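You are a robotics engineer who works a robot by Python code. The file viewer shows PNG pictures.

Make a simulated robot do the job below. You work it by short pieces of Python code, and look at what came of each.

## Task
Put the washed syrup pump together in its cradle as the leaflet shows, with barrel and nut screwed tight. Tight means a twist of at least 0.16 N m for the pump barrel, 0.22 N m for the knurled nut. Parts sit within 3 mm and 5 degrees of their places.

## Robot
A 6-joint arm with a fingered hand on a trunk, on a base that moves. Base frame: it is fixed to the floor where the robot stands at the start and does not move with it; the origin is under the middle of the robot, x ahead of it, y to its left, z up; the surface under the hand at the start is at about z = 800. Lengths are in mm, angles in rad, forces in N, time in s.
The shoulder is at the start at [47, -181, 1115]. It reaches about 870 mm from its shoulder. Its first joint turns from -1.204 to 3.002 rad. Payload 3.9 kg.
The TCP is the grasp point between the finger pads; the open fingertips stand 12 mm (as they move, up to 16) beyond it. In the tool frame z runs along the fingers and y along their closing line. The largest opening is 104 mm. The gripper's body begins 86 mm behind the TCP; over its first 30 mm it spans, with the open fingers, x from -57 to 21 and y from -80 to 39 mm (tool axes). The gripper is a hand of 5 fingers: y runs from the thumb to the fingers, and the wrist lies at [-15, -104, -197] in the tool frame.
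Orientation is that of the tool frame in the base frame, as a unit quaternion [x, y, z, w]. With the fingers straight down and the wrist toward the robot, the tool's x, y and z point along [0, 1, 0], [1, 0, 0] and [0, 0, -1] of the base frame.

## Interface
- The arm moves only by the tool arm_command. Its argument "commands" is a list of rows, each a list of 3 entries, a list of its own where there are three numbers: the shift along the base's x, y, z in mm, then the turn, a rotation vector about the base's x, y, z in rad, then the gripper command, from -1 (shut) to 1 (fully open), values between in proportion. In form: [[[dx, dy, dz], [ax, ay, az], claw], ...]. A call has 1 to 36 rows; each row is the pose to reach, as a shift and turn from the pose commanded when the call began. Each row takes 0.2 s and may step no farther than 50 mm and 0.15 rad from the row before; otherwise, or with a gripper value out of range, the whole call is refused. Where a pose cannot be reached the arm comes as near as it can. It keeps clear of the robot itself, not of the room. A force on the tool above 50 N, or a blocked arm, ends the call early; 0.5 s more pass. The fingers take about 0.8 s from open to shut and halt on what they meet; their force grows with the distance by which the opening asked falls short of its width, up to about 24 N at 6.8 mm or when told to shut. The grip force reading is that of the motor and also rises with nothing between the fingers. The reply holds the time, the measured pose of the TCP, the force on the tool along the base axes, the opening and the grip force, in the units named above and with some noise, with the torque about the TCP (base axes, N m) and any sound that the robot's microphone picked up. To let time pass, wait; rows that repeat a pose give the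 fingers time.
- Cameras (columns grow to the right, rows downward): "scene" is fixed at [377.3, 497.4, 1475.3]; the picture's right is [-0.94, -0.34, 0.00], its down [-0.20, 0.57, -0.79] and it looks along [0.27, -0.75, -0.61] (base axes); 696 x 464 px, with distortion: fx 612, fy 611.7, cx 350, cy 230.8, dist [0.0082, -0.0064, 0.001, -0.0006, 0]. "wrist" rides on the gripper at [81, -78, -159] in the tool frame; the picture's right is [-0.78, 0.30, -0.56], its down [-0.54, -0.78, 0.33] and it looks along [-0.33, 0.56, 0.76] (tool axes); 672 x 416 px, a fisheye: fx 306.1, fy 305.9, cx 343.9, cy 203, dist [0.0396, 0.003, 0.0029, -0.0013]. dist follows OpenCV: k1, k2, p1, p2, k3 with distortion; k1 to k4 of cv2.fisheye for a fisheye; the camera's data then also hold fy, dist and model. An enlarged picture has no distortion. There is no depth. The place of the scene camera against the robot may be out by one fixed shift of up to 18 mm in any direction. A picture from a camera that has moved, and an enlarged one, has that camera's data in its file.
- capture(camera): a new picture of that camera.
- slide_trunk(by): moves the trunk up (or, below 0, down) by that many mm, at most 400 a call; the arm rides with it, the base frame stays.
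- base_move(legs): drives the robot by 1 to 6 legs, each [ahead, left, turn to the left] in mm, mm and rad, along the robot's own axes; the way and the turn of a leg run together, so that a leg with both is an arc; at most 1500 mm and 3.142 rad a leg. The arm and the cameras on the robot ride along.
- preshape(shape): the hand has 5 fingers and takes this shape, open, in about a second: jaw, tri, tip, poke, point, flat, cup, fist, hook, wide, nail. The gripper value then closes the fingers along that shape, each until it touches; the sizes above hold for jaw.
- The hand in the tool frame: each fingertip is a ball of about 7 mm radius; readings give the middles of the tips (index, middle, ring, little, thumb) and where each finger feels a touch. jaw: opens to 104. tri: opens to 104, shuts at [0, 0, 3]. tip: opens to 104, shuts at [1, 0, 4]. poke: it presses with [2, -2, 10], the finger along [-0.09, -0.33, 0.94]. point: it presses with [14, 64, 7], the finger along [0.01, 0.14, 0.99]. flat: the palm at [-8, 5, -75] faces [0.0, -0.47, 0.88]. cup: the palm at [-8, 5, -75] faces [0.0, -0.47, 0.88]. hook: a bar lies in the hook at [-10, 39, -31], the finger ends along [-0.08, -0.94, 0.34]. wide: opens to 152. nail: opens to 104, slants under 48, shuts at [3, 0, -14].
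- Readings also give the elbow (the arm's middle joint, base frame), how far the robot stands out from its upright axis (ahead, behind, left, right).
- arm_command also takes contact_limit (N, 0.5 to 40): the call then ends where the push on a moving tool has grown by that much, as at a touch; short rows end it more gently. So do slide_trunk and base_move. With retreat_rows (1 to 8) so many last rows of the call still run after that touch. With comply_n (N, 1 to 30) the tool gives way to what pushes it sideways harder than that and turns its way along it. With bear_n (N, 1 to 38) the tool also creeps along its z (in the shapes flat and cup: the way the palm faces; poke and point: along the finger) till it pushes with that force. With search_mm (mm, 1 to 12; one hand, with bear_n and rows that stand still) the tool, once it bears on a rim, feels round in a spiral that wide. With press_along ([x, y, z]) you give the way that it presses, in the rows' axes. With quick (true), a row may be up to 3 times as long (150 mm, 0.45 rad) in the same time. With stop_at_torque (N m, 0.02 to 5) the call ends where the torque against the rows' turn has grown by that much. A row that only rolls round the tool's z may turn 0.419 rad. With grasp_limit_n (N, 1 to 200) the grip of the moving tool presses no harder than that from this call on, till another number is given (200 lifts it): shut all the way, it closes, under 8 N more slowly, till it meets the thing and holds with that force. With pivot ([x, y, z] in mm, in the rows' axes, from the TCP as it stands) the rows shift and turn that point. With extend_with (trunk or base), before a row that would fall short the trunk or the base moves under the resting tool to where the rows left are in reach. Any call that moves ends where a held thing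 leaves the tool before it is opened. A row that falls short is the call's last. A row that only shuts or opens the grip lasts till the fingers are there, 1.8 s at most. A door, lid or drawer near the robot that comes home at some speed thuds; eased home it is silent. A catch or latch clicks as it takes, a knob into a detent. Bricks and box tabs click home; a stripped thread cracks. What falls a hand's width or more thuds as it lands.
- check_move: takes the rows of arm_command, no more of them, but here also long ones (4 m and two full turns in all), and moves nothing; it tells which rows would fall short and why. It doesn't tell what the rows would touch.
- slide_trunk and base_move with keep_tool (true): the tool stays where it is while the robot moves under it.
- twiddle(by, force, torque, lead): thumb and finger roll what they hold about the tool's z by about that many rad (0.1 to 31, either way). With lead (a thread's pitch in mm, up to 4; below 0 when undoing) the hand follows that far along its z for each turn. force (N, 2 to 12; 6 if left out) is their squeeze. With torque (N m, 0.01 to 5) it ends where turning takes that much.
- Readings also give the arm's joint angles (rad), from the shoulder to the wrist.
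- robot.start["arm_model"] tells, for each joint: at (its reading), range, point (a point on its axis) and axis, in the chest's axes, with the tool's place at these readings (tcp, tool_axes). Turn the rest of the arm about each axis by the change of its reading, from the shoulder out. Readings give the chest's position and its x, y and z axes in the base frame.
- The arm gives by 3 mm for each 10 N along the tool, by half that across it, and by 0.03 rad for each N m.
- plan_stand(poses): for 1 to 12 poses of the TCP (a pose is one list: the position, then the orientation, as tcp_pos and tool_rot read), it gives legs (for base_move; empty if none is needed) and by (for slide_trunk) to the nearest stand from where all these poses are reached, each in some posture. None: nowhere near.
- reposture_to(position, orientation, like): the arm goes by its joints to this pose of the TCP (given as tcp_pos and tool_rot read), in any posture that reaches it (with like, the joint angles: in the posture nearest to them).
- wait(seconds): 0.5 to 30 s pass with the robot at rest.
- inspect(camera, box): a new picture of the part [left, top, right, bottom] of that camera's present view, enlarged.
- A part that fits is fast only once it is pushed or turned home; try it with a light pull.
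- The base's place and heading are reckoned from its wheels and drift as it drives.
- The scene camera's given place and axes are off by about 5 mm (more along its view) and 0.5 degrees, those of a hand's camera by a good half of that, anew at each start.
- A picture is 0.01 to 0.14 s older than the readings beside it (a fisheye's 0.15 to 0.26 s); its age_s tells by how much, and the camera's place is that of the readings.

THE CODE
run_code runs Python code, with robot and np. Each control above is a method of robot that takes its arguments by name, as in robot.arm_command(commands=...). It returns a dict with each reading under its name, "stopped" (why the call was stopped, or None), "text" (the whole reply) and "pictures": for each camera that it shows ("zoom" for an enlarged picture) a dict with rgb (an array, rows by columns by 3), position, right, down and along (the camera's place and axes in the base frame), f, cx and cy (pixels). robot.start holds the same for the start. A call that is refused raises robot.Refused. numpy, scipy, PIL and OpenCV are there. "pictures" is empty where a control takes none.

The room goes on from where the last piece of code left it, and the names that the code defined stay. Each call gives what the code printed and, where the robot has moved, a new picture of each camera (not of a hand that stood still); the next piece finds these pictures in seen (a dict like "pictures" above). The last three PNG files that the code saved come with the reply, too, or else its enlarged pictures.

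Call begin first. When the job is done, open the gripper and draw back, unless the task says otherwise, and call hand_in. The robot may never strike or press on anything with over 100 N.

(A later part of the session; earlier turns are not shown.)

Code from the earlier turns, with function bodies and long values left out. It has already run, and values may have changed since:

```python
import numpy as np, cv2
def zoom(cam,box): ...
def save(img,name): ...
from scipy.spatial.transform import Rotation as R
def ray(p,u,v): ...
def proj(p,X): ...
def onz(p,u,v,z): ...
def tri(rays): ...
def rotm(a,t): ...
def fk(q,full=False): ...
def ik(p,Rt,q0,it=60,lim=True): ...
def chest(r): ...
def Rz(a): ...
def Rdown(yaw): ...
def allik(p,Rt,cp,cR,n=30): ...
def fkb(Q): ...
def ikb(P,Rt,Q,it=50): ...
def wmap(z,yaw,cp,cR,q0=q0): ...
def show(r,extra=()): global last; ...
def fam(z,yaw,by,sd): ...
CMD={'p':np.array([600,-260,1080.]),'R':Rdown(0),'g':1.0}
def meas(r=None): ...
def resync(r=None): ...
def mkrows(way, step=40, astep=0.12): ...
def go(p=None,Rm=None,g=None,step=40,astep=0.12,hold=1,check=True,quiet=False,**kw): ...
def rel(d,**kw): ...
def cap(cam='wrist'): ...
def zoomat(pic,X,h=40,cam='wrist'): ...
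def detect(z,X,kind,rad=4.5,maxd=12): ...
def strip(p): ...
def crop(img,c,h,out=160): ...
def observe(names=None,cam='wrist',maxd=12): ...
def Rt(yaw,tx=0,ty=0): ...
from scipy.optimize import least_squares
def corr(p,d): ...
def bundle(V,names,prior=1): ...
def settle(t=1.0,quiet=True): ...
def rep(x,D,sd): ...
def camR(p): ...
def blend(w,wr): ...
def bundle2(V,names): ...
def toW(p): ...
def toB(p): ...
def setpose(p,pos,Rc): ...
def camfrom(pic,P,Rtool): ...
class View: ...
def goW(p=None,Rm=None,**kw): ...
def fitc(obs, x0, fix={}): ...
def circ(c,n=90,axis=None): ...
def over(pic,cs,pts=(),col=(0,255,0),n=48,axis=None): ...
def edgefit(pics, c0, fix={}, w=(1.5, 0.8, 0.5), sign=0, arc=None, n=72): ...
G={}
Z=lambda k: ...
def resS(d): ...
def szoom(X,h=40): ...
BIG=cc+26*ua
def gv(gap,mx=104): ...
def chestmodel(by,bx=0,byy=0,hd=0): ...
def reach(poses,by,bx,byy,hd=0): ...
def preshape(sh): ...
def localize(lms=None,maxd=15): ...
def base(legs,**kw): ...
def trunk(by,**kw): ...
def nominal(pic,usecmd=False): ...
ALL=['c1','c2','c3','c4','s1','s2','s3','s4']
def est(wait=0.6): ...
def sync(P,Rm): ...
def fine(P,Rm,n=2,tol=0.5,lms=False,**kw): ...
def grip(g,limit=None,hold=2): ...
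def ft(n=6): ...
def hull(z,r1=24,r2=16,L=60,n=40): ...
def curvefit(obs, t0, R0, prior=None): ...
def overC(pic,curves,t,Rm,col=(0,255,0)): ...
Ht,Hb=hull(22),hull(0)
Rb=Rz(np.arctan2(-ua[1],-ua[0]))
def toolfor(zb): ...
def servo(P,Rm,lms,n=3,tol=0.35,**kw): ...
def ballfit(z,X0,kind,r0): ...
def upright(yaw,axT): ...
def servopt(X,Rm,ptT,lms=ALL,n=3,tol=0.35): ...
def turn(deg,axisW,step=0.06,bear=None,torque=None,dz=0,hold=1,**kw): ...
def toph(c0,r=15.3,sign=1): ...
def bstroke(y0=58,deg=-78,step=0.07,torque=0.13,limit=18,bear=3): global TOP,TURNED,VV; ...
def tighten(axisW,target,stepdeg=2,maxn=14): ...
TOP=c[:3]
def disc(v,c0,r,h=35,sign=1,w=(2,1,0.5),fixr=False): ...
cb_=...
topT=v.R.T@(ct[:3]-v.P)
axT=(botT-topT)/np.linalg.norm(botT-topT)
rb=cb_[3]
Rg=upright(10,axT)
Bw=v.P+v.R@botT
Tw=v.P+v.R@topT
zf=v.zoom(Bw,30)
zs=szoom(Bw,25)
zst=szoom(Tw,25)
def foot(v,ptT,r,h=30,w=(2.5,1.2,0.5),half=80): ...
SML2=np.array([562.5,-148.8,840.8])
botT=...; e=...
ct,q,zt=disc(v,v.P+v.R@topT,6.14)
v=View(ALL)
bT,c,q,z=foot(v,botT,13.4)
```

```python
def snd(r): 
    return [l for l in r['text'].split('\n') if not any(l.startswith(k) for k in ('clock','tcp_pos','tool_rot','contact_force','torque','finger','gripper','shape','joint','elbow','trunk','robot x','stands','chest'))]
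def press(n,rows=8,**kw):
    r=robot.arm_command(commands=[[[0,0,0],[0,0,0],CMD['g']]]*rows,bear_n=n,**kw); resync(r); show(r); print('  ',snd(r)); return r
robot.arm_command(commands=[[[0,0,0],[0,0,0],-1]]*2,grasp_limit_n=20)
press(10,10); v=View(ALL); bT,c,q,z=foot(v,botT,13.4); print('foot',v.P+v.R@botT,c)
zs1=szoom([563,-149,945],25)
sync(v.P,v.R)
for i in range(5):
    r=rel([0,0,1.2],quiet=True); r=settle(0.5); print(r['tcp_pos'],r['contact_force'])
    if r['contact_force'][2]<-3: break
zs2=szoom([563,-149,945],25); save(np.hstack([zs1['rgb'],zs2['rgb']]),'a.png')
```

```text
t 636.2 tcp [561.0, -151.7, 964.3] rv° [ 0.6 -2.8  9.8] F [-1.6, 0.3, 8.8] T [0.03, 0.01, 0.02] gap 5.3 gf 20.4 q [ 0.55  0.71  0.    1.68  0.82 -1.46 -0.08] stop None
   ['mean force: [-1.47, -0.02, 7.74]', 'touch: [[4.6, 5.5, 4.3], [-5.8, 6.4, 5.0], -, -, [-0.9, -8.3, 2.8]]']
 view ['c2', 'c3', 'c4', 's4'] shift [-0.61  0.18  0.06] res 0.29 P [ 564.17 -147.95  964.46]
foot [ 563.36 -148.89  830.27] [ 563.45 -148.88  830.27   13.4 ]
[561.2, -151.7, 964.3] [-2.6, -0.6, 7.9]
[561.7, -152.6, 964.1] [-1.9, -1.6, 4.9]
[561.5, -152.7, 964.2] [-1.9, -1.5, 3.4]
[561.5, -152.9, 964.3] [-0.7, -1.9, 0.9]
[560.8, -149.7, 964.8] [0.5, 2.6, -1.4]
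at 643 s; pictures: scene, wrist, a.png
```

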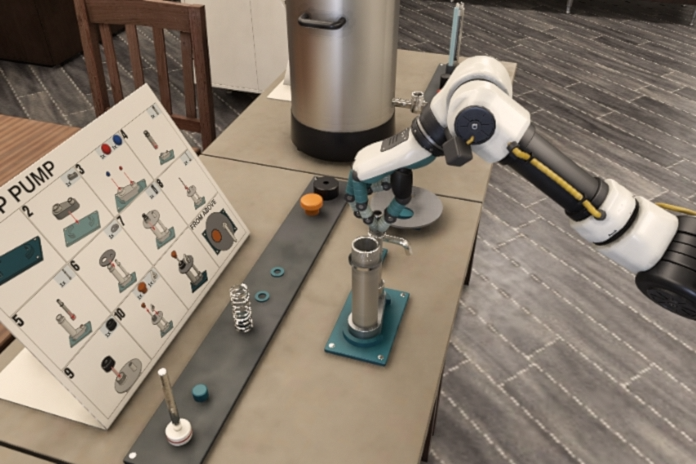

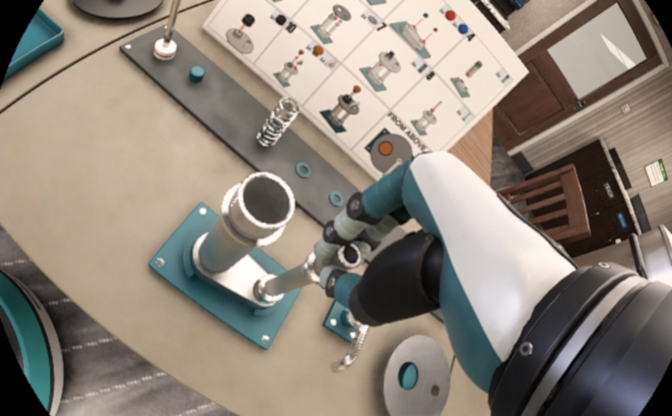

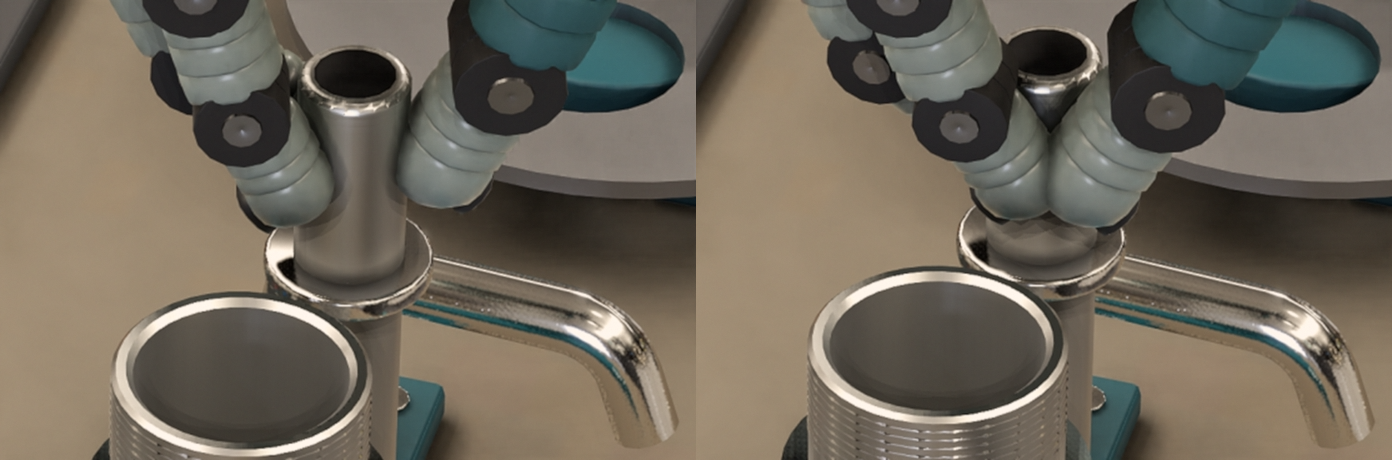

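```python
print(last['fingertips'],last.get('touch'))
for g_ in (4,10,16,24,34):
    r=robot.arm_command(commands=[[[0,0,0],[0,0,0],gv(g_)]]*2); CMD['g']=gv(g_); print(g_,r['finger_gap'],r['contact_force'],snd(r))
settle(1); VV=View(ALL); c,q=toph(TOP); print(c,q)
zs2=szoom([563,-149,945],25); zs3=szoom([562,-120,830],40)
t_=np.array([BIG[0],BIG[1],807.5]); save(np.hstack([zs2['rgb'],overC(zs3,[Ht],t_,Rb)]),'a.png')
```

```text
[[2.5, 2.6, 2.2], [-13.3, 10.2, 3.7], [-26.0, -4.9, -65.8], [-37.5, -4.7, -69.7], [3.8, -8.0, 0.8]] [None, [-11.0, 6.8, 3.8], None, None, None]
4 3.2 [-0.5, 4.2, 2.9] ['mean force: [0.42, 3.09, -0.04]', 'touch: [-, -, -, -, [-5.2, -7.8, 4.2]]']
10 10.6 [0.2, 3.6, 0.6] ['mean force: [0.34, 3.1, 1.39]', 'touch: [-, -, -, -, [-7.4, -13.0, 4.0]]']
16 18.0 [0.2, 3.1, 0.7] ['mean force: [0.71, 2.72, 0.67]', 'touch: [-, -, -, -, [-6.3, -15.8, 2.7]]']
24 24.8 [0.4, 3.2, 0.7] ['mean force: [0.29, 2.78, 0.74]', 'touch: [-, -, -, -, [-5.7, -19.4, 3.8]]']
34 34.4 [0.0, 0.7, -0.2] ['mean force: [0.1, 1.53, 0.38]']
 view ['c2', 'c3', 'c4'] shift [-0.29 -0.04  0.12] res 0.14 P [ 563.86 -147.7   965.56]
[561.22 -89.66 963.55  15.3 ] (119, np.float64(0.05))
at 651 s; pictures: scene, wrist, a.png
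```

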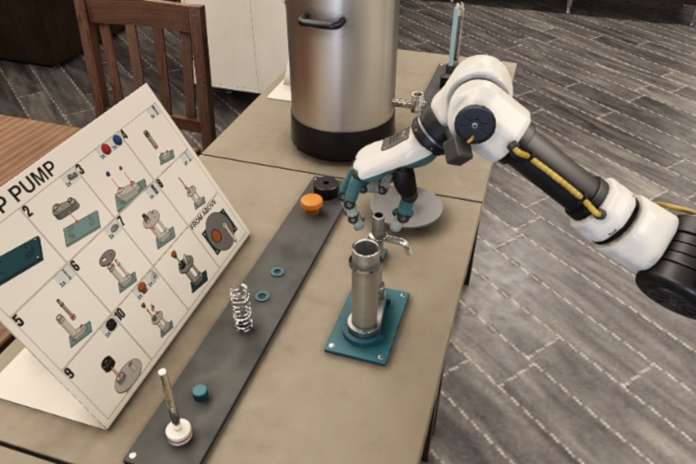

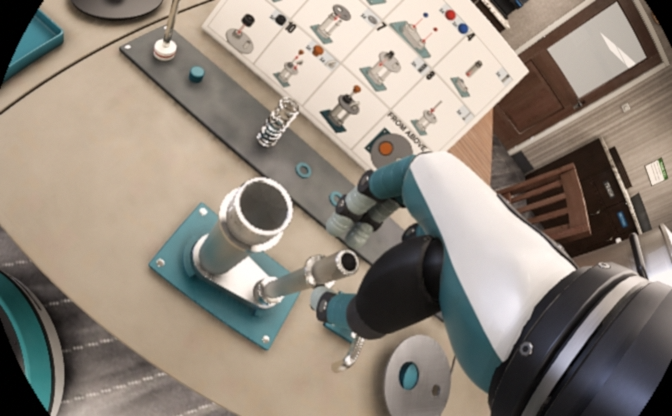

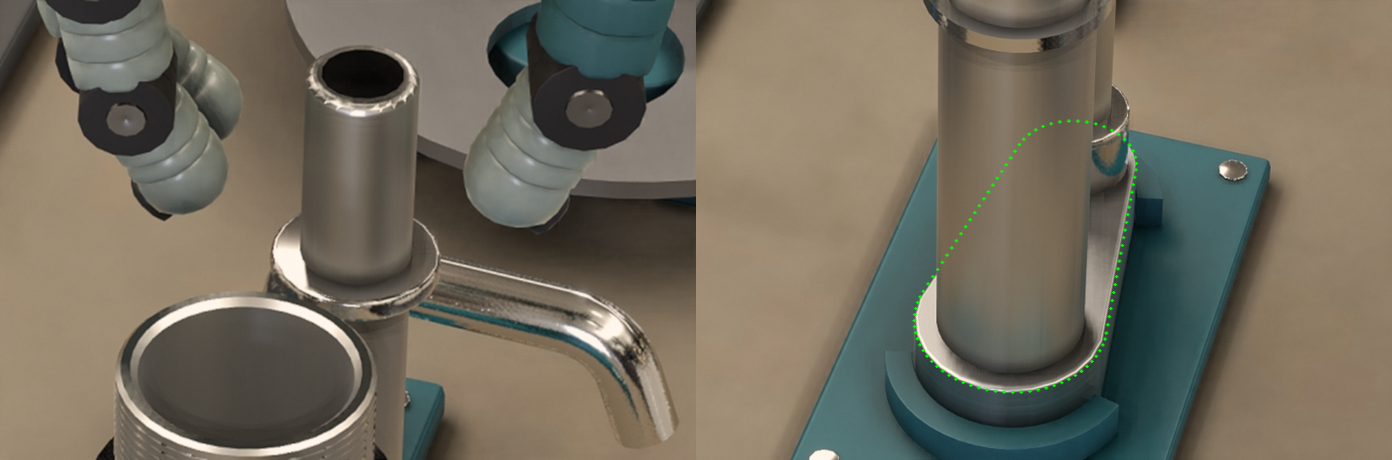

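```python
TOP=c[:3]
zw=VV.zoom([563,-149,974],35); ct,q=edgefit([zw,zs2],[563.2,-149.5,974,6.14],sign=1,w=(1.5,0.7),fix={3:6.14}); print('riser top',ct,q); RTOP=ct[:3]
print('riser flange',fitc([(zs2,[(272,255),(290,225),(425,230),(438,260),(420,290),(385,304),(345,305),(300,290)])],[*RTOP[:2],940,12],{0:RTOP[0],1:RTOP[1]}))
zsb=szoom([561,-89,945],25)
save(np.hstack([over(zsb,[[*TOP[:2],939.5,22],[*TOP,15.3]]),over(zs2,[ct,[*RTOP[:2],939.5,12]])]),'a.png')
sync(VV.P,VV.R); goW([563,-150,1010],Rt(10),step=10)
```

```text
riser top [ 563.11 -149.79  974.33    6.14] (132, np.float64(0.04))
riser flange (array([ 563.11, -149.79,  940.27,   12.48]), np.float64(0.32))
t 652.0 tcp [561.4, -154.5, 1009.9] rv° [ 0.1 -0.1  9.3] F [0.5, -0.1, -0.7] T [-0.01, 0.02, -0.02] gap 33.9 gf 0.0 q [ 0.68  0.7   0.    1.67  0.8  -1.64 -0.07] stop None
at 652 s; pictures: scene, wrist, a.png
```

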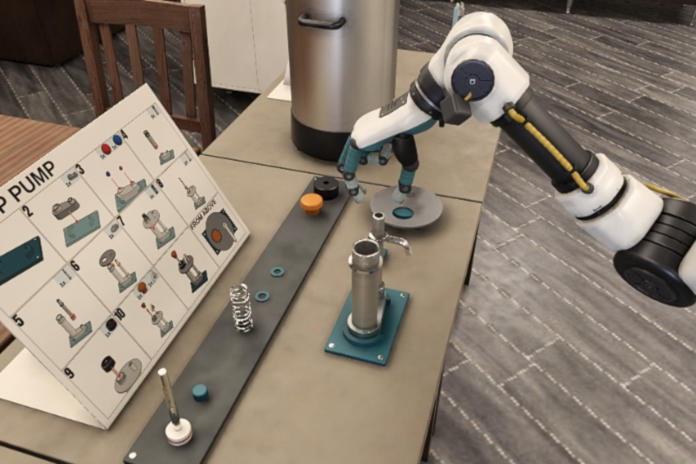

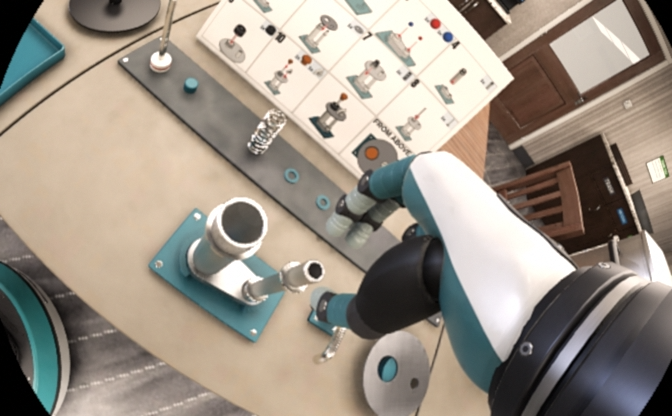

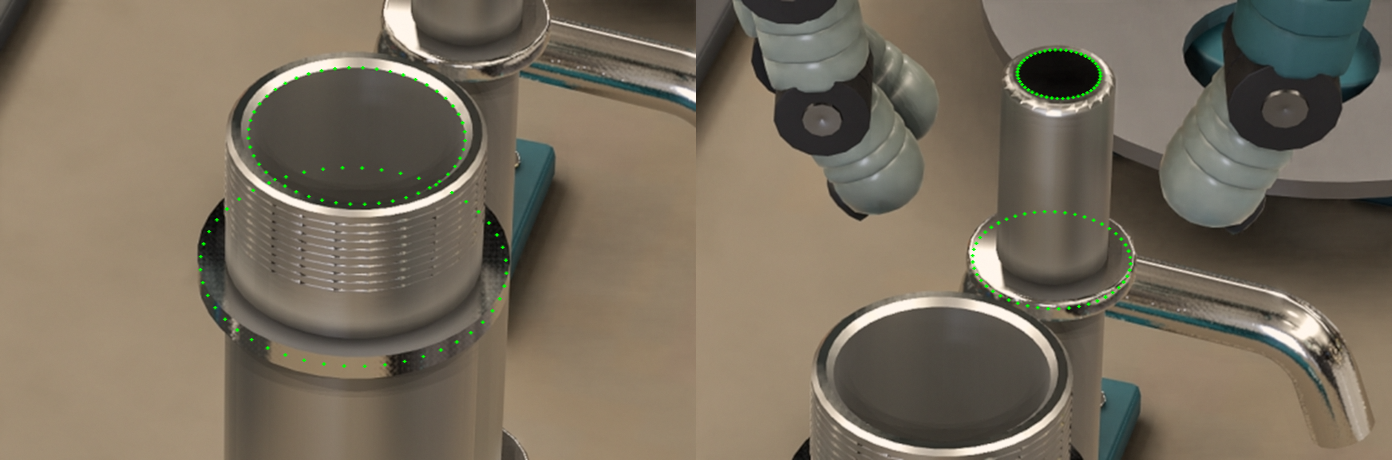

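```python
reach([([582,-394,812],Rt(2)),([582,-394,900],Rt(2)),([562,-116,990],Rt(2)),([562,-116,930],Rt(2))],97,-20,60)
goW([600,-90,1030],Rt(2),quiet=True)
base([[-30,-220,0]])
r=preshape('wide'); print(r['fingertips'],r['finger_gap'])
goW([590,-250,1010],Rt(2),quiet=True); v=localize(ALL)
goW([582,-394,900],Rt(2),quiet=True)
tiles=[]
for gap in (152,140,130,122):
    r=go(g=gv(gap,152),quiet=True,check=False); r=settle(0.5); print(gap,r['finger_gap'],r['fingertips'],r['gripper_force'])
    if gap in(152,130): tiles.append(szoom([582,-394,935],55)['rgb'])
save(np.hstack(tiles),'a.png')
```

```text
[ 582 -394  812] e 0.000 [ 0.65  0.48  0.    1.09  0.57 -1.11 -0.28] elbow [ 196. -276.  996.] wrist [ 478. -413. 1009.]
   [ 582 -394  900] e 0.000 [ 0.69  0.54  0.    1.28  0.58 -1.33 -0.18] elbow [ 201. -293. 1013.] wrist [ 478. -413. 1097.]
   [ 562 -116  990] e 0.000 [ 0.72 -0.16  0.    1.74 -0.14 -1.76 -0.05] elbow [233. -70. 984.] wrist [ 458. -135. 1187.]
   [ 562 -116  930] e 0.000 [ 0.61 -0.15  0.    1.7  -0.13 -1.61 -0.04] elbow [205. -72. 959.] wrist [ 458. -135. 1127.]
t 655.7 tcp [560.6, -321.6, 1030.2] rv° [ 0.  -0.3  1.1] F [-1.0, 0.3, -1.4] T [0.02, 0.01, -0.01] gap 33.9 gf 0.0 q [ 0.82  0.42  0.    1.65  0.44 -1.75  0.  ] stop None ('robot x, y, heading', [-24.6, 58.5, -0.024])
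[[5.4, 81.3, -12.6], [-10.7, 78.6, -11.0], [-29.0, 76.8, -13.2], [-46.0, 69.0, -29.3], [0.6, -83.1, -14.1]] 150.7
 localize with ['c1', 'c2', 'c3', 's4']
 shift [2.21 3.59 0.29] turn° 0.05 res [ 0.04 -0.12  0.29  0.01 -0.06 -0.03 -0.22  0.14] BT 0.63 [3.89 1.24 0.  ]
152 152.1 [[5.2, 82.0, -15.3], [-11.4, 82.8, -13.2], [-27.4, 82.7, -16.9], [-46.6, 77.9, -38.9], [-0.1, -83.2, -14.3]] 0.0
140 140.8 [[6.7, 76.7, -9.3], [-11.2, 76.5, -8.2], [-26.9, 78.2, -11.3], [-43.5, 72.0, -30.6], [0.3, -77.7, -8.6]] 0.1
130 129.4 [[6.3, 70.6, -4.2], [-11.5, 71.9, -3.8], [-27.6, 73.1, -8.5], [-43.2, 68.9, -28.5], [0.3, -73.4, -6.0]] 0.0
122 123.1 [[6.3, 66.7, -3.0], [-11.3, 67.7, -2.8], [-27.8, 68.6, -6.2], [-42.9, 65.4, -25.4], [-0.3, -69.4, -4.6]] 0.1
at 668 s; pictures: scene, wrist, a.png
```

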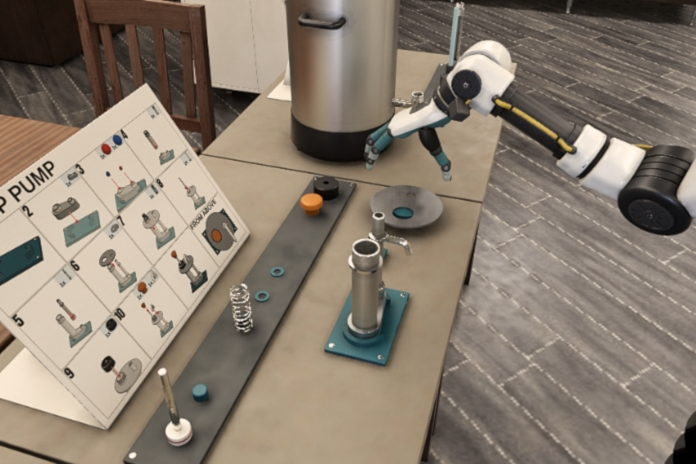

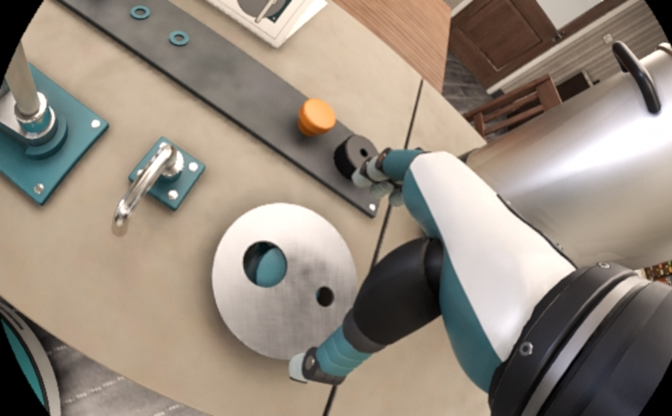

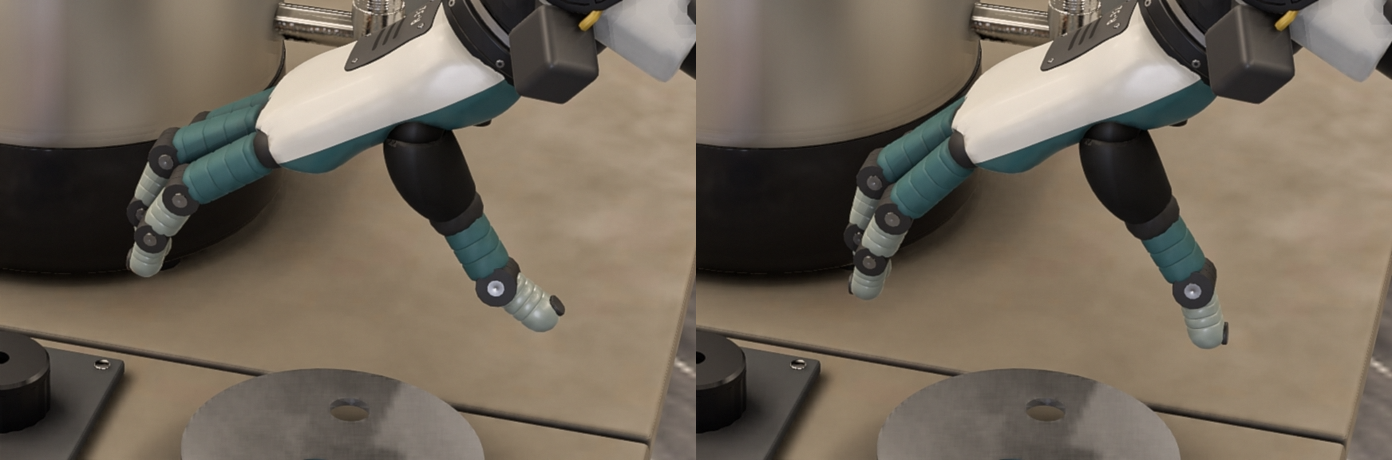

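```python
go(g=gv(148,152),quiet=True,check=False)
v=View(ALL); z=v.zoom([582,-394,825],90); cl,q=edgefit([z],G['lid'],fix={2:825.2},w=(2,1,0.5)); print(cl,q)
Rg=Rt(2.1); Pg=np.array([cl[0],cl[1],0])+Rg@[4,0.8,0]
sync(v.P,v.R); goW(Pg+[0,0,835],Rg,step=15,quiet=True)
v=View(ALL); sync(v.P,v.R); r=goW(Pg+[0,0,816.3],Rg,step=3,contact_limit=3)
v=View(ALL); z=v.zoom([582,-394,825],115); cl,q=edgefit([z],cl,fix={2:825.2},w=(2,1,0.5)); print(cl,q,v.R.T@(cl[:3]-v.P))
save(np.hstack([over(z,[cl]),cv2.resize(szoom([582,-394,830],45)['rgb'],(1016,672))]),'a.png')
```

```text
view ['c1', 'c2', 's3'] shift [-0.1   0.55  0.28] res 0.17 P [ 583.13 -393.27  896.2 ]
[ 581.53 -393.76  825.2    65.68] (66, np.float64(0.05))
 view ['c1', 'c2'] shift [0.39 0.05 0.06] res 0.01 P [ 581.6  -389.82  837.49]
t 674.3 tcp [571.9, -398.3, 815.2] rv° [-0.3 -0.3  1.6] F [1.0, 0.6, 0.1] T [-0.02, -0.03, -0.02] gap 148.8 gf 0.2 q [ 0.63  0.47  0.    1.17  0.55 -1.14 -0.25] stop None
 view ['c1', 'c2'] shift [ 0.81 -0.53  0.73] res 0.1 P [ 581.28 -390.83  815.97]
[ 581.64 -393.97  825.2    65.76] (54, np.float64(0.05)) [-3.17  0.3  -9.22]
at 675 s; pictures: scene, wrist, a.png
```

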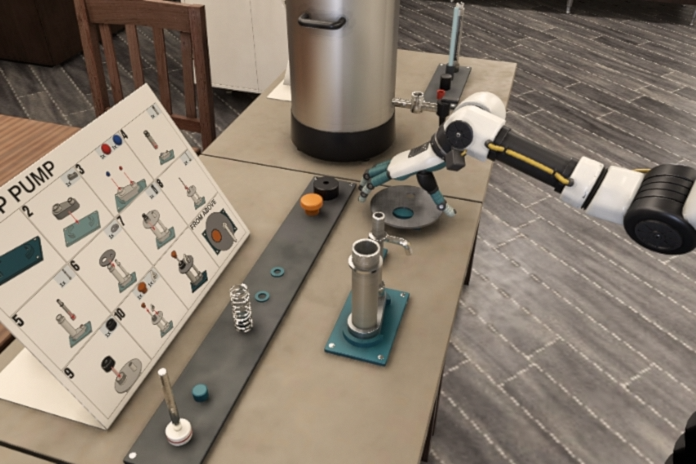

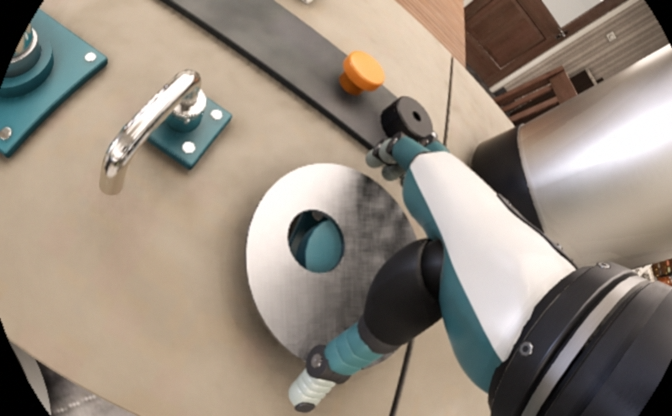

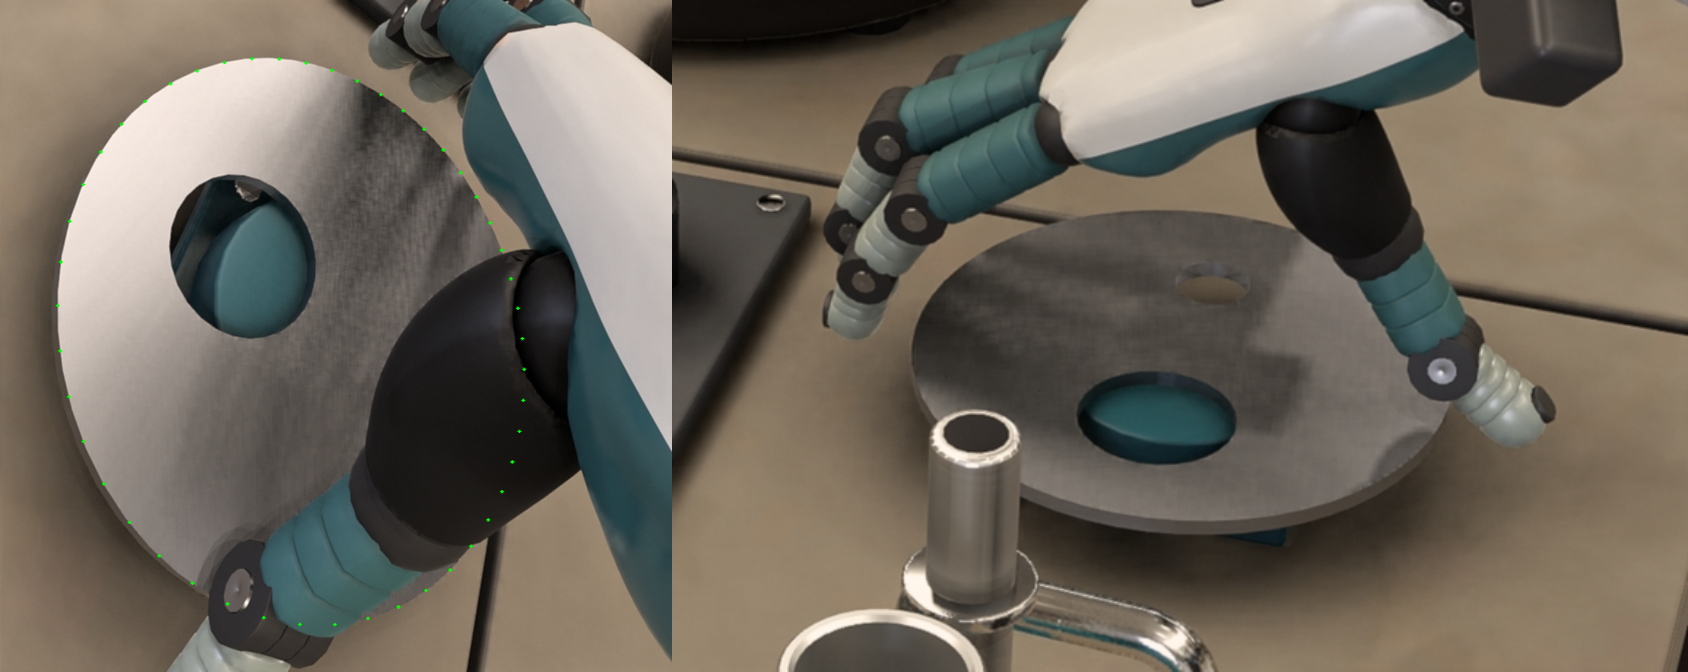

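```python
sync(v.P,v.R)
grip(gv(138,152),hold=2)
grip(-1,limit=12,hold=4); r=settle(1,False); print(r['fingertips'],r.get('touch'))
a=szoom([582,-394,830],45)['rgb']
rel([0,0,6],step=1.5); ft(3); print(last['fingertips'],last.get('touch'))
b=szoom([582,-394,830],45)['rgb']; save(np.hstack([a,b]),'a.png')
```

```text
t 676.9 tcp [572.2, -398.4, 815.6] rv° [-0.3 -0.3  1.6] F [-1.1, -0.6, 0.9] T [0.01, -0.04, 0.0] gap 132.6 gf 1.8 q [ 0.63  0.47  0.    1.17  0.55 -1.14 -0.25] stop None
   tips [[6.0, 72.1, -6.1], [-10.9, 73.0, -5.2], [-28.0, 69.3, -4.6]] [-0.7, -73.5, -6.4] touch [[4.8, 65.5, -8.9], None, None, None, [-1.3, -64.9, -10.6]]
t 678.2 tcp [572.3, -397.9, 817.0] rv° [-0.3 -0.3  1.7] F [-0.3, 0.0, 2.9] T [0.02, 0.03, -0.01] gap 125.6 gf 12.1 q [ 0.63  0.48  0.    1.16  0.55 -1.14 -0.25] stop None
   tips [[5.9, 71.1, -4.1], [-11.3, 71.0, -3.6], [-28.1, 68.5, -4.5]] [1.6, -70.4, -4.1] touch [[6.2, 66.2, -8.1], [-9.6, 67.1, -3.8], [-26.2, 62.4, -6.4], None, [-0.4, -63.6, -9.6]]
t 679.2 tcp [572.5, -397.8, 817.3] rv° [-0.3 -0.5  1.6] F [-1.1, -0.3, 2.2] T [-0.01, -0.09, 0.07] gap 124.8 gf 11.7 q [ 0.63  0.48  0.    1.17  0.55 -1.14 -0.25] stop None
[[5.9, 71.1, -4.1], [-11.3, 71.0, -3.6], [-27.6, 66.7, -4.0], [-43.3, 62.7, -22.0], [1.6, -70.4, -4.1]] [[5.2, 65.6, -8.0], [-10.4, 66.0, -4.7], [-25.9, 63.0, -5.6], None, [-0.5, -64.5, -9.0]]
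t 681.1 tcp [572.0, -398.5, 822.6] rv° [-0.3 -0.3  1.6] F [-0.4, -0.3, -0.6] T [-0.02, 0.01, 0.01] gap 124.9 gf 12.1 q [ 0.63  0.48  0.    1.18  0.55 -1.16 -0.24] stop None
 F [-0.2   0.03 -1.9 ] [0.36 0.42 0.14] T [ 20. -13.  10.] [14. 25. 14.] gap 124.3
[[6.2, 71.4, -4.2], [-10.4, 71.6, -1.6], [-28.4, 66.4, -3.4], [-43.3, 62.7, -22.0], [1.1, -71.1, -3.2]] [[6.1, 64.8, -5.7], [-9.7, 66.9, -2.7], [-26.0, 61.9, -4.5], None, [-0.6, -65.2, -8.0]]
at 683 s; pictures: scene, wrist, a.png
```

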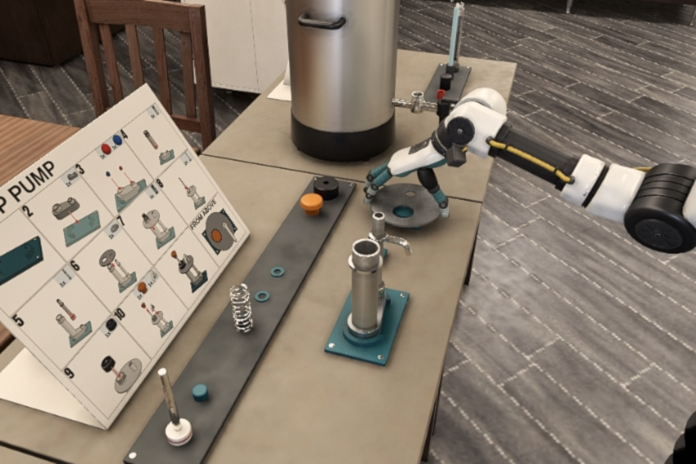

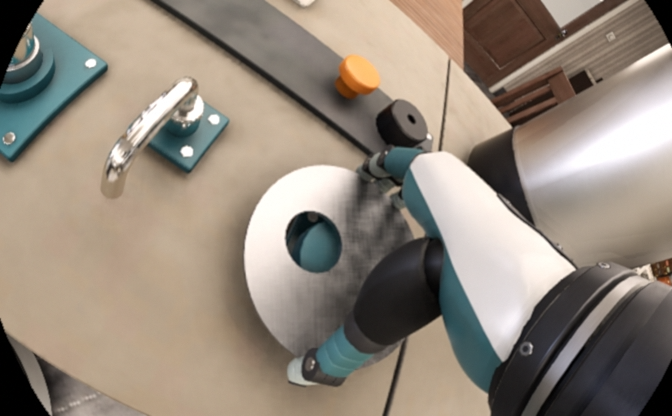

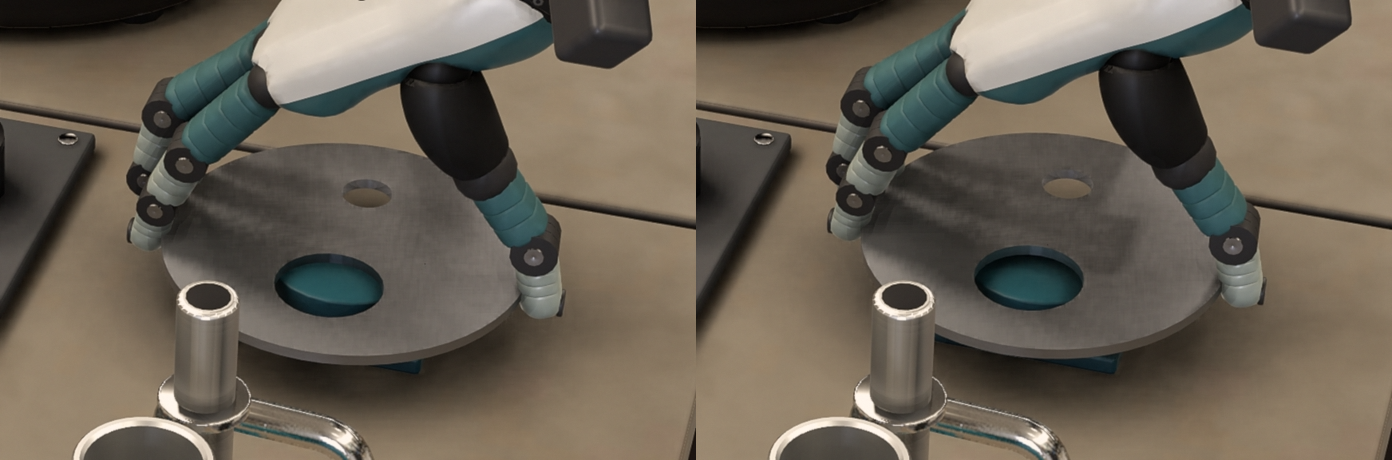

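```python
LC=[circ([0,0,0,65.8],120),circ([26,0,0,19.1],72),circ([-34,0,0,9.2],48)]
def modelfit(pics,curves,t0,R0,w=(12,6,3),prior=(3,3,3,.1,.1,.1),thr=5,signs=None):
    t,Rm=np.array(t0,float),R0.copy(); gs=[cv2.GaussianBlur(p['rgb'].astype(np.float32),(0,0),0.8) for p in pics]
    for wi in w:
        data=[]
        for pic,g in zip(pics,gs):
            H,W=g.shape[:2]; Ms=[];Ns=[];Qs=[]
            for ci,C in enumerate(curves):
                uv=proj(pic,C@Rm.T+t); tg=np.roll(uv,-1,0)-np.roll(uv,1,0); tg/=np.linalg.norm(tg,axis=1)[:,None]; nn=np.c_[tg[:,1],-tg[:,0]]
                for m,p,n_ in zip(C,uv,nn):
                    s=np.linspace(-wi,wi,int(wi*4)+1); xy=p+np.outer(s,n_)
                    if xy.min()<1 or xy[:,0].max()>W-2 or xy[:,1].max()>H-2: continue
                    pr=cv2.remap(g,xy[None,:,0].astype(np.float32),xy[None,:,1].astype(np.float32),cv2.INTER_LINEAR)[0]
                    d=np.linalg.norm(pr[2:]-pr[:-2],axis=1); j=d.argmax()
                    if 0<j<len(d)-1 and d[j]>thr: Ms.append(m);Ns.append(n_);Qs.append(xy[j+1])
            if Ms: data.append((pic,np.array(Ms),np.array(Ns),np.array(Qs)))
        def res(x):
            Rx=R.from_rotvec(x[3:]).as_matrix()@Rm
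            return np.r_[np.concatenate([((proj(pic,M@Rx.T+t+x[:3])-Q)*N).sum(1) for pic,M,N,Q in data]),x/np.array(prior)]
        s=least_squares(res,np.zeros(6),x_scale=[1,1,1,.02,.02,.02],loss='cauchy',f_scale=max(0.7,wi/5)); t=t+s.x[:3]; Rm=R.from_rotvec(s.x[3:]).as_matrix()@Rm
    f=np.abs(s.fun[:-6]); return t,Rm,(len(f),int((f<1).sum()),np.median(f).round(2))
lidT=(np.array([-3.2,0.3,-6.5]),v.R.T@Rz(np.radians(92.1)))
def lidpose(v,scene=True,w=(14,7,3)):
    global lidT
    t0=v.P+v.R@lidT[0]; R0=v.R@lidT[1]; pics=[v.zoom(t0+R0@[15,0,0],110)]
    if scene:
        zs=szoom(t0,45)
        if zs is not None: pics.append(zs)
    t,Rm,q=modelfit(pics,LC,t0,R0,w=w); lidT=(v.R.T@(t-v.P),v.R.T@Rm)
    print(' lid',t,'rot°',np.degrees(R.from_matrix(Rm@Rz(np.radians(92.1)).T).as_rotvec()),q,'in tool',lidT[0])
    ims=[overC(p,LC,t,Rm) for p in pics]
    return t,Rm,np.hstack([ims[0]]+[cv2.resize(i,(1016,672)) for i in ims[1:]])
v=View(ALL,wait=0); lidpose(v); lidpose(v)
rel([0,0,8],step=1.5); ft(3); print(last['fingertips'],last.get('touch'))
v=View(ALL,wait=0); lidpose(v); t,Rl,im=lidpose(v); save(im,'a.png')
```

```text
view ['c1', 'c2'] shift [0.69 0.16 0.24] res 0.08 P [ 581.05 -391.33  822.65]
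 lid [ 581.91 -394.44  828.99] rot° [-0.96  0.37 -0.02] (342, 321, np.float64(0.26)) in tool [-3.16  0.77 -6.32]
 lid [ 581.92 -394.44  828.98] rot° [-0.96  0.36 -0.01] (339, 325, np.float64(0.09)) in tool [-3.17  0.77 -6.32]
t 684.2 tcp [574.3, -398.4, 831.0] rv° [-0.3 -0.3  1.6] F [0.5, -0.2, -0.7] T [0.04, -0.01, 0.0] gap 124.3 gf 11.8 q [ 0.63  0.48  0.    1.2   0.55 -1.18 -0.24] stop None
 F [ 0.13 -0.07 -1.  ] [0.41 0.21 0.29] T [-3.  7.  7.] [ 9. 12. 21.] gap 124.3
[[6.2, 71.4, -4.2], [-10.4, 71.6, -1.6], [-28.4, 66.4, -3.4], [-43.3, 62.7, -22.0], [0.4, -72.4, -4.3]] [[6.0, 65.2, -6.2], [-9.6, 66.4, -2.4], [-26.4, 61.5, -4.6], None, [-0.2, -64.7, -7.9]]
 view ['c1', 'c2'] shift [ 0.58 -0.25 -0.03] res 0.01 P [ 582.24 -391.28  831.52]
 lid [ 583.12 -394.57  837.69] rot° [-0.49  0.3   0.14] (341, 318, np.float64(0.41)) in tool [-3.35  0.79 -6.15]
 lid [ 583.13 -394.59  837.68] rot° [-0.48  0.3   0.15] (339, 318, np.float64(0.42)) in tool [-3.37  0.8  -6.13]
at 686 s; pictures: scene, wrist, a.png
```

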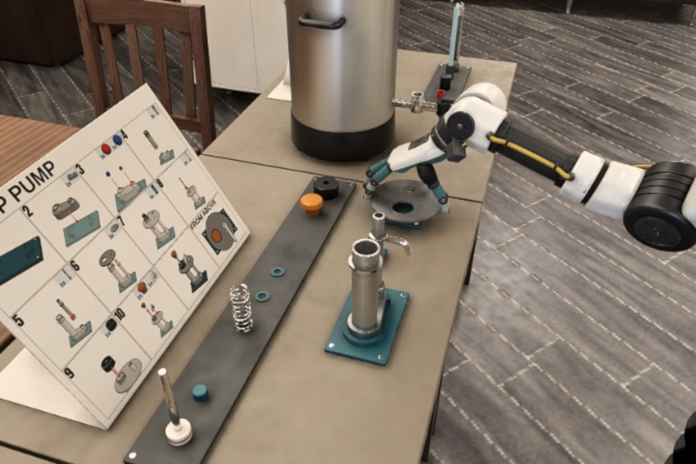

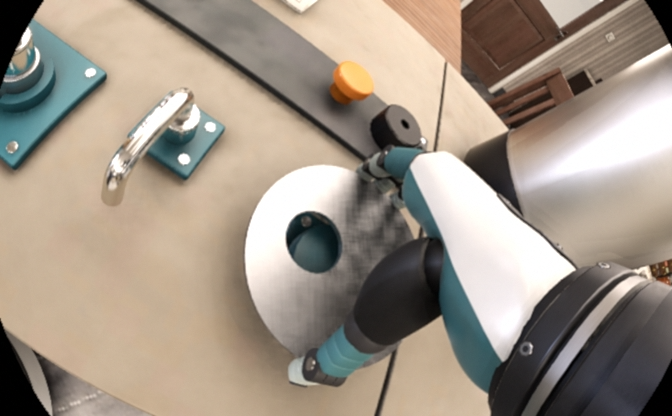

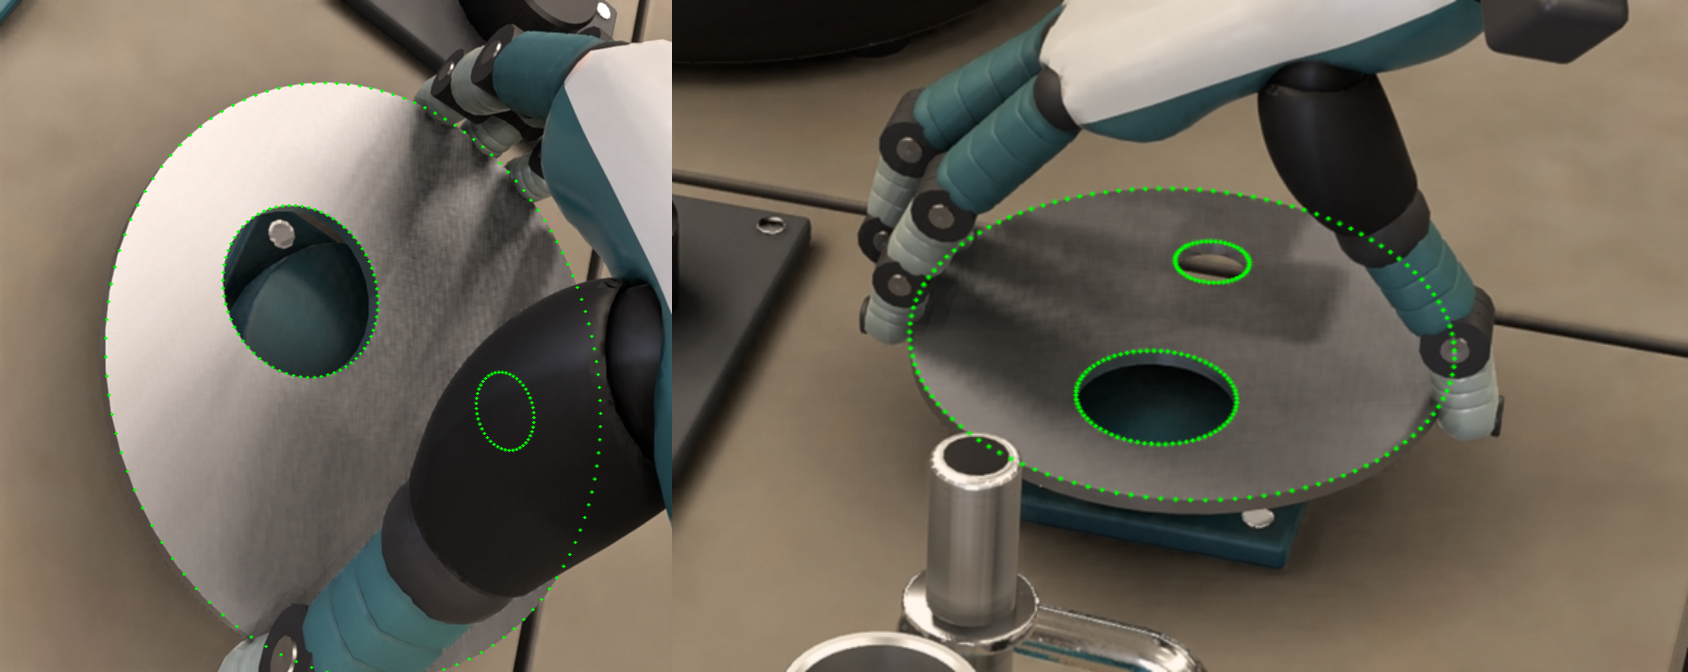

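```python
settle(4); v=View(ALL,wait=0,verbose=False); t,Rl,im=lidpose(v)
ok=lidT[0][2]<-5.5
if ok:
    sync(v.P,v.R); goW([582,-380,900],v.R,step=10,quiet=True); goW([575,-300,990],v.R,step=12,quiet=True)
    v=View(ALL,verbose=False); t,Rl,im=lidpose(v); sync(v.P,v.R)
    goW([562,-113,990],v.R,step=12)
    v=View(ALL); t,Rl,im=lidpose(v)
save(im,'a.png')
```

```text
lid [ 583.12 -394.62  838.05] rot° [ 0.78 -0.08  0.1 ] (348, 321, np.float64(0.34)) in tool [-3.41  0.79 -6.46]
 lid [ 575.09 -303.16  994.58] rot° [-1.19  0.36  0.73] (341, 318, np.float64(0.46)) in tool [-3.51  0.64 -5.71]
t 699.7 tcp [555.0, -119.4, 989.8] rv° [-0.3 -0.3  1.6] F [-0.4, 0.6, -2.3] T [0.01, -0.01, 0.02] gap 124.5 gf 12.3 q [ 0.72 -0.2   0.    1.74 -0.18 -1.76 -0.07] stop None
 view ['c3', 'c4'] shift [ 1.31  0.08 -0.07] res 0.08 P [ 561.65 -112.18  990.02]
 lid [ 562.13 -115.12  996.72] rot° [-0.05  0.34  0.34] (336, 289, np.float64(0.43)) in tool [-2.98  0.39 -6.68]
at 701 s; pictures: scene, wrist, a.png
```

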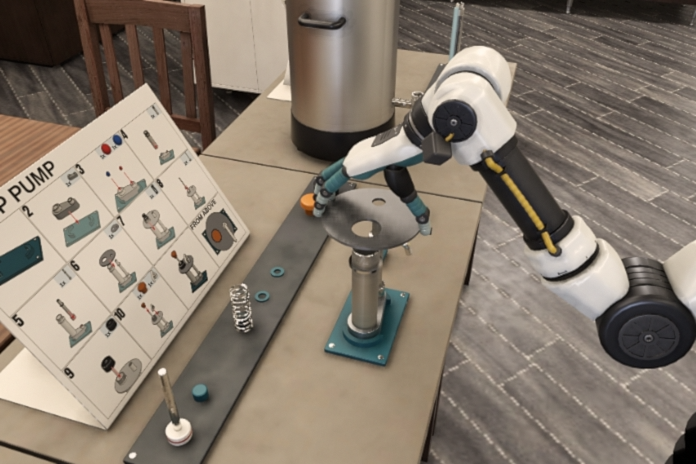

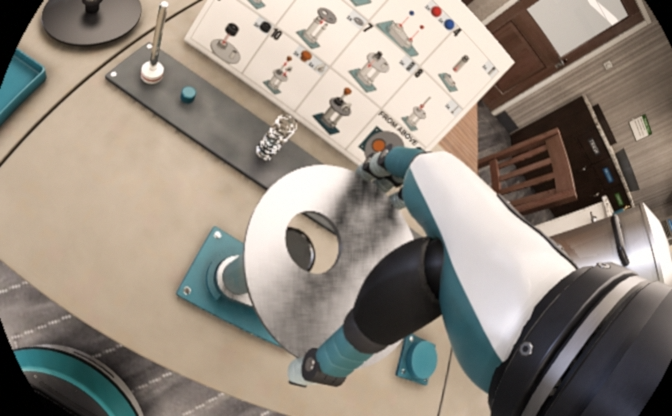

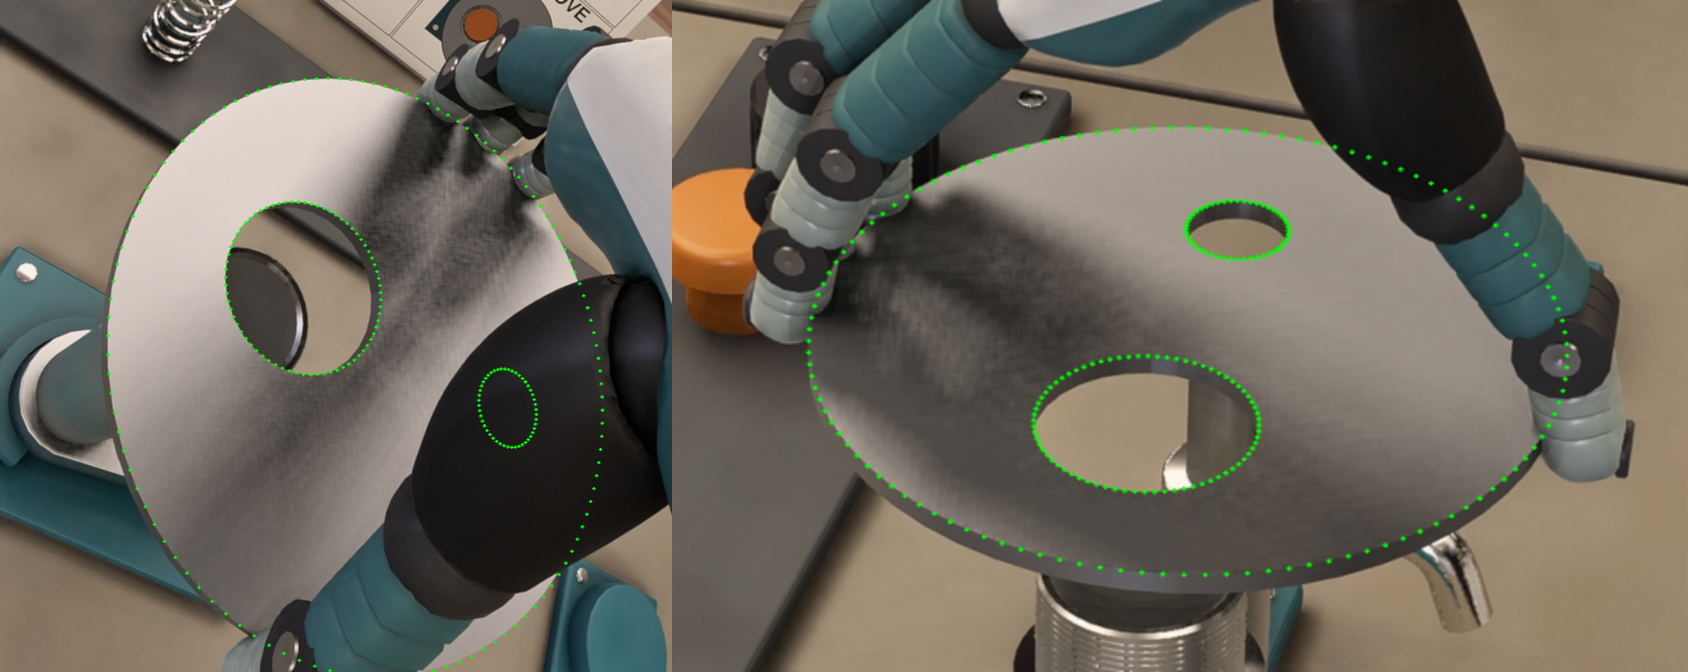

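```python
d=TOP-RTOP; angL=np.arctan2(d[1],d[0]); uL=np.array([np.cos(angL),np.sin(angL),0]); CL=(TOP+RTOP)/2+4*uL; print(CL,np.degrees(angL))
def lidgo(zt,t,Rl,v,**kw):
    a=angL-np.arctan2(Rl[1,0],Rl[0,0]); Q=Rz(a); tgt=np.array([CL[0],CL[1],zt]); sync(v.P,v.R)
    return goW(tgt+Q@(v.P-t),Q@v.R,**kw)
for i in range(3):
    lidgo(982.5,t,Rl,v,step=4,quiet=True); v=View(ALL,verbose=False); t,Rl,im=lidpose(v,w=(7,3))
    eb=(t+Rl@[26,0,0]-TOP)[:2]; es=(t+Rl@[-34,0,0]-RTOP)[:2]; print(eb,es)
    if max(np.abs(eb).max(),np.abs(es).max())<0.55: break
sync(v.P,v.R); r=rel([0,0,-14],step=0.8,contact_limit=2.5)
v=View(ALL,verbose=False); t,Rl,im=lidpose(v,w=(7,3)); print((t+Rl@[26,0,0]-TOP)[:2],(t+Rl@[-34,0,0]-RTOP)[:2]); save(im,'a.png')
```

```text
[ 562.04 -115.73  968.94] 91.80647813694245
 lid [ 562.   -116.86  982.09] rot° [-0.07  0.44 -0.05] (338, 281, np.float64(0.4)) in tool [-3.    0.49 -6.51]
[-0.14 -1.22] [ 0.11 -1.06]
 lid [ 562.33 -115.75  983.12] rot° [ 0.02  0.46 -0.64] (336, 287, np.float64(0.36)) in tool [-2.99  0.43 -6.5 ]
[ 0.44 -0.09] [0.08 0.05]
t 708.4 tcp [555.4, -119.8, 961.3] rv° [-0.1 -0.2  0.6] F [0.9, -0.5, -0.9] T [0.04, 0.0, 0.0] gap 124.6 gf 11.7 q [ 0.67 -0.2   0.    1.73 -0.18 -1.69 -0.06] stop None
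 lid [ 562.69 -115.03  969.01] rot° [-0.29  0.82 -0.73] (309, 238, np.float64(0.49)) in tool [-2.8   1.16 -7.15]
[0.85 0.63] [0.39 0.77]
at 709 s; pictures: scene, wrist, a.png
```

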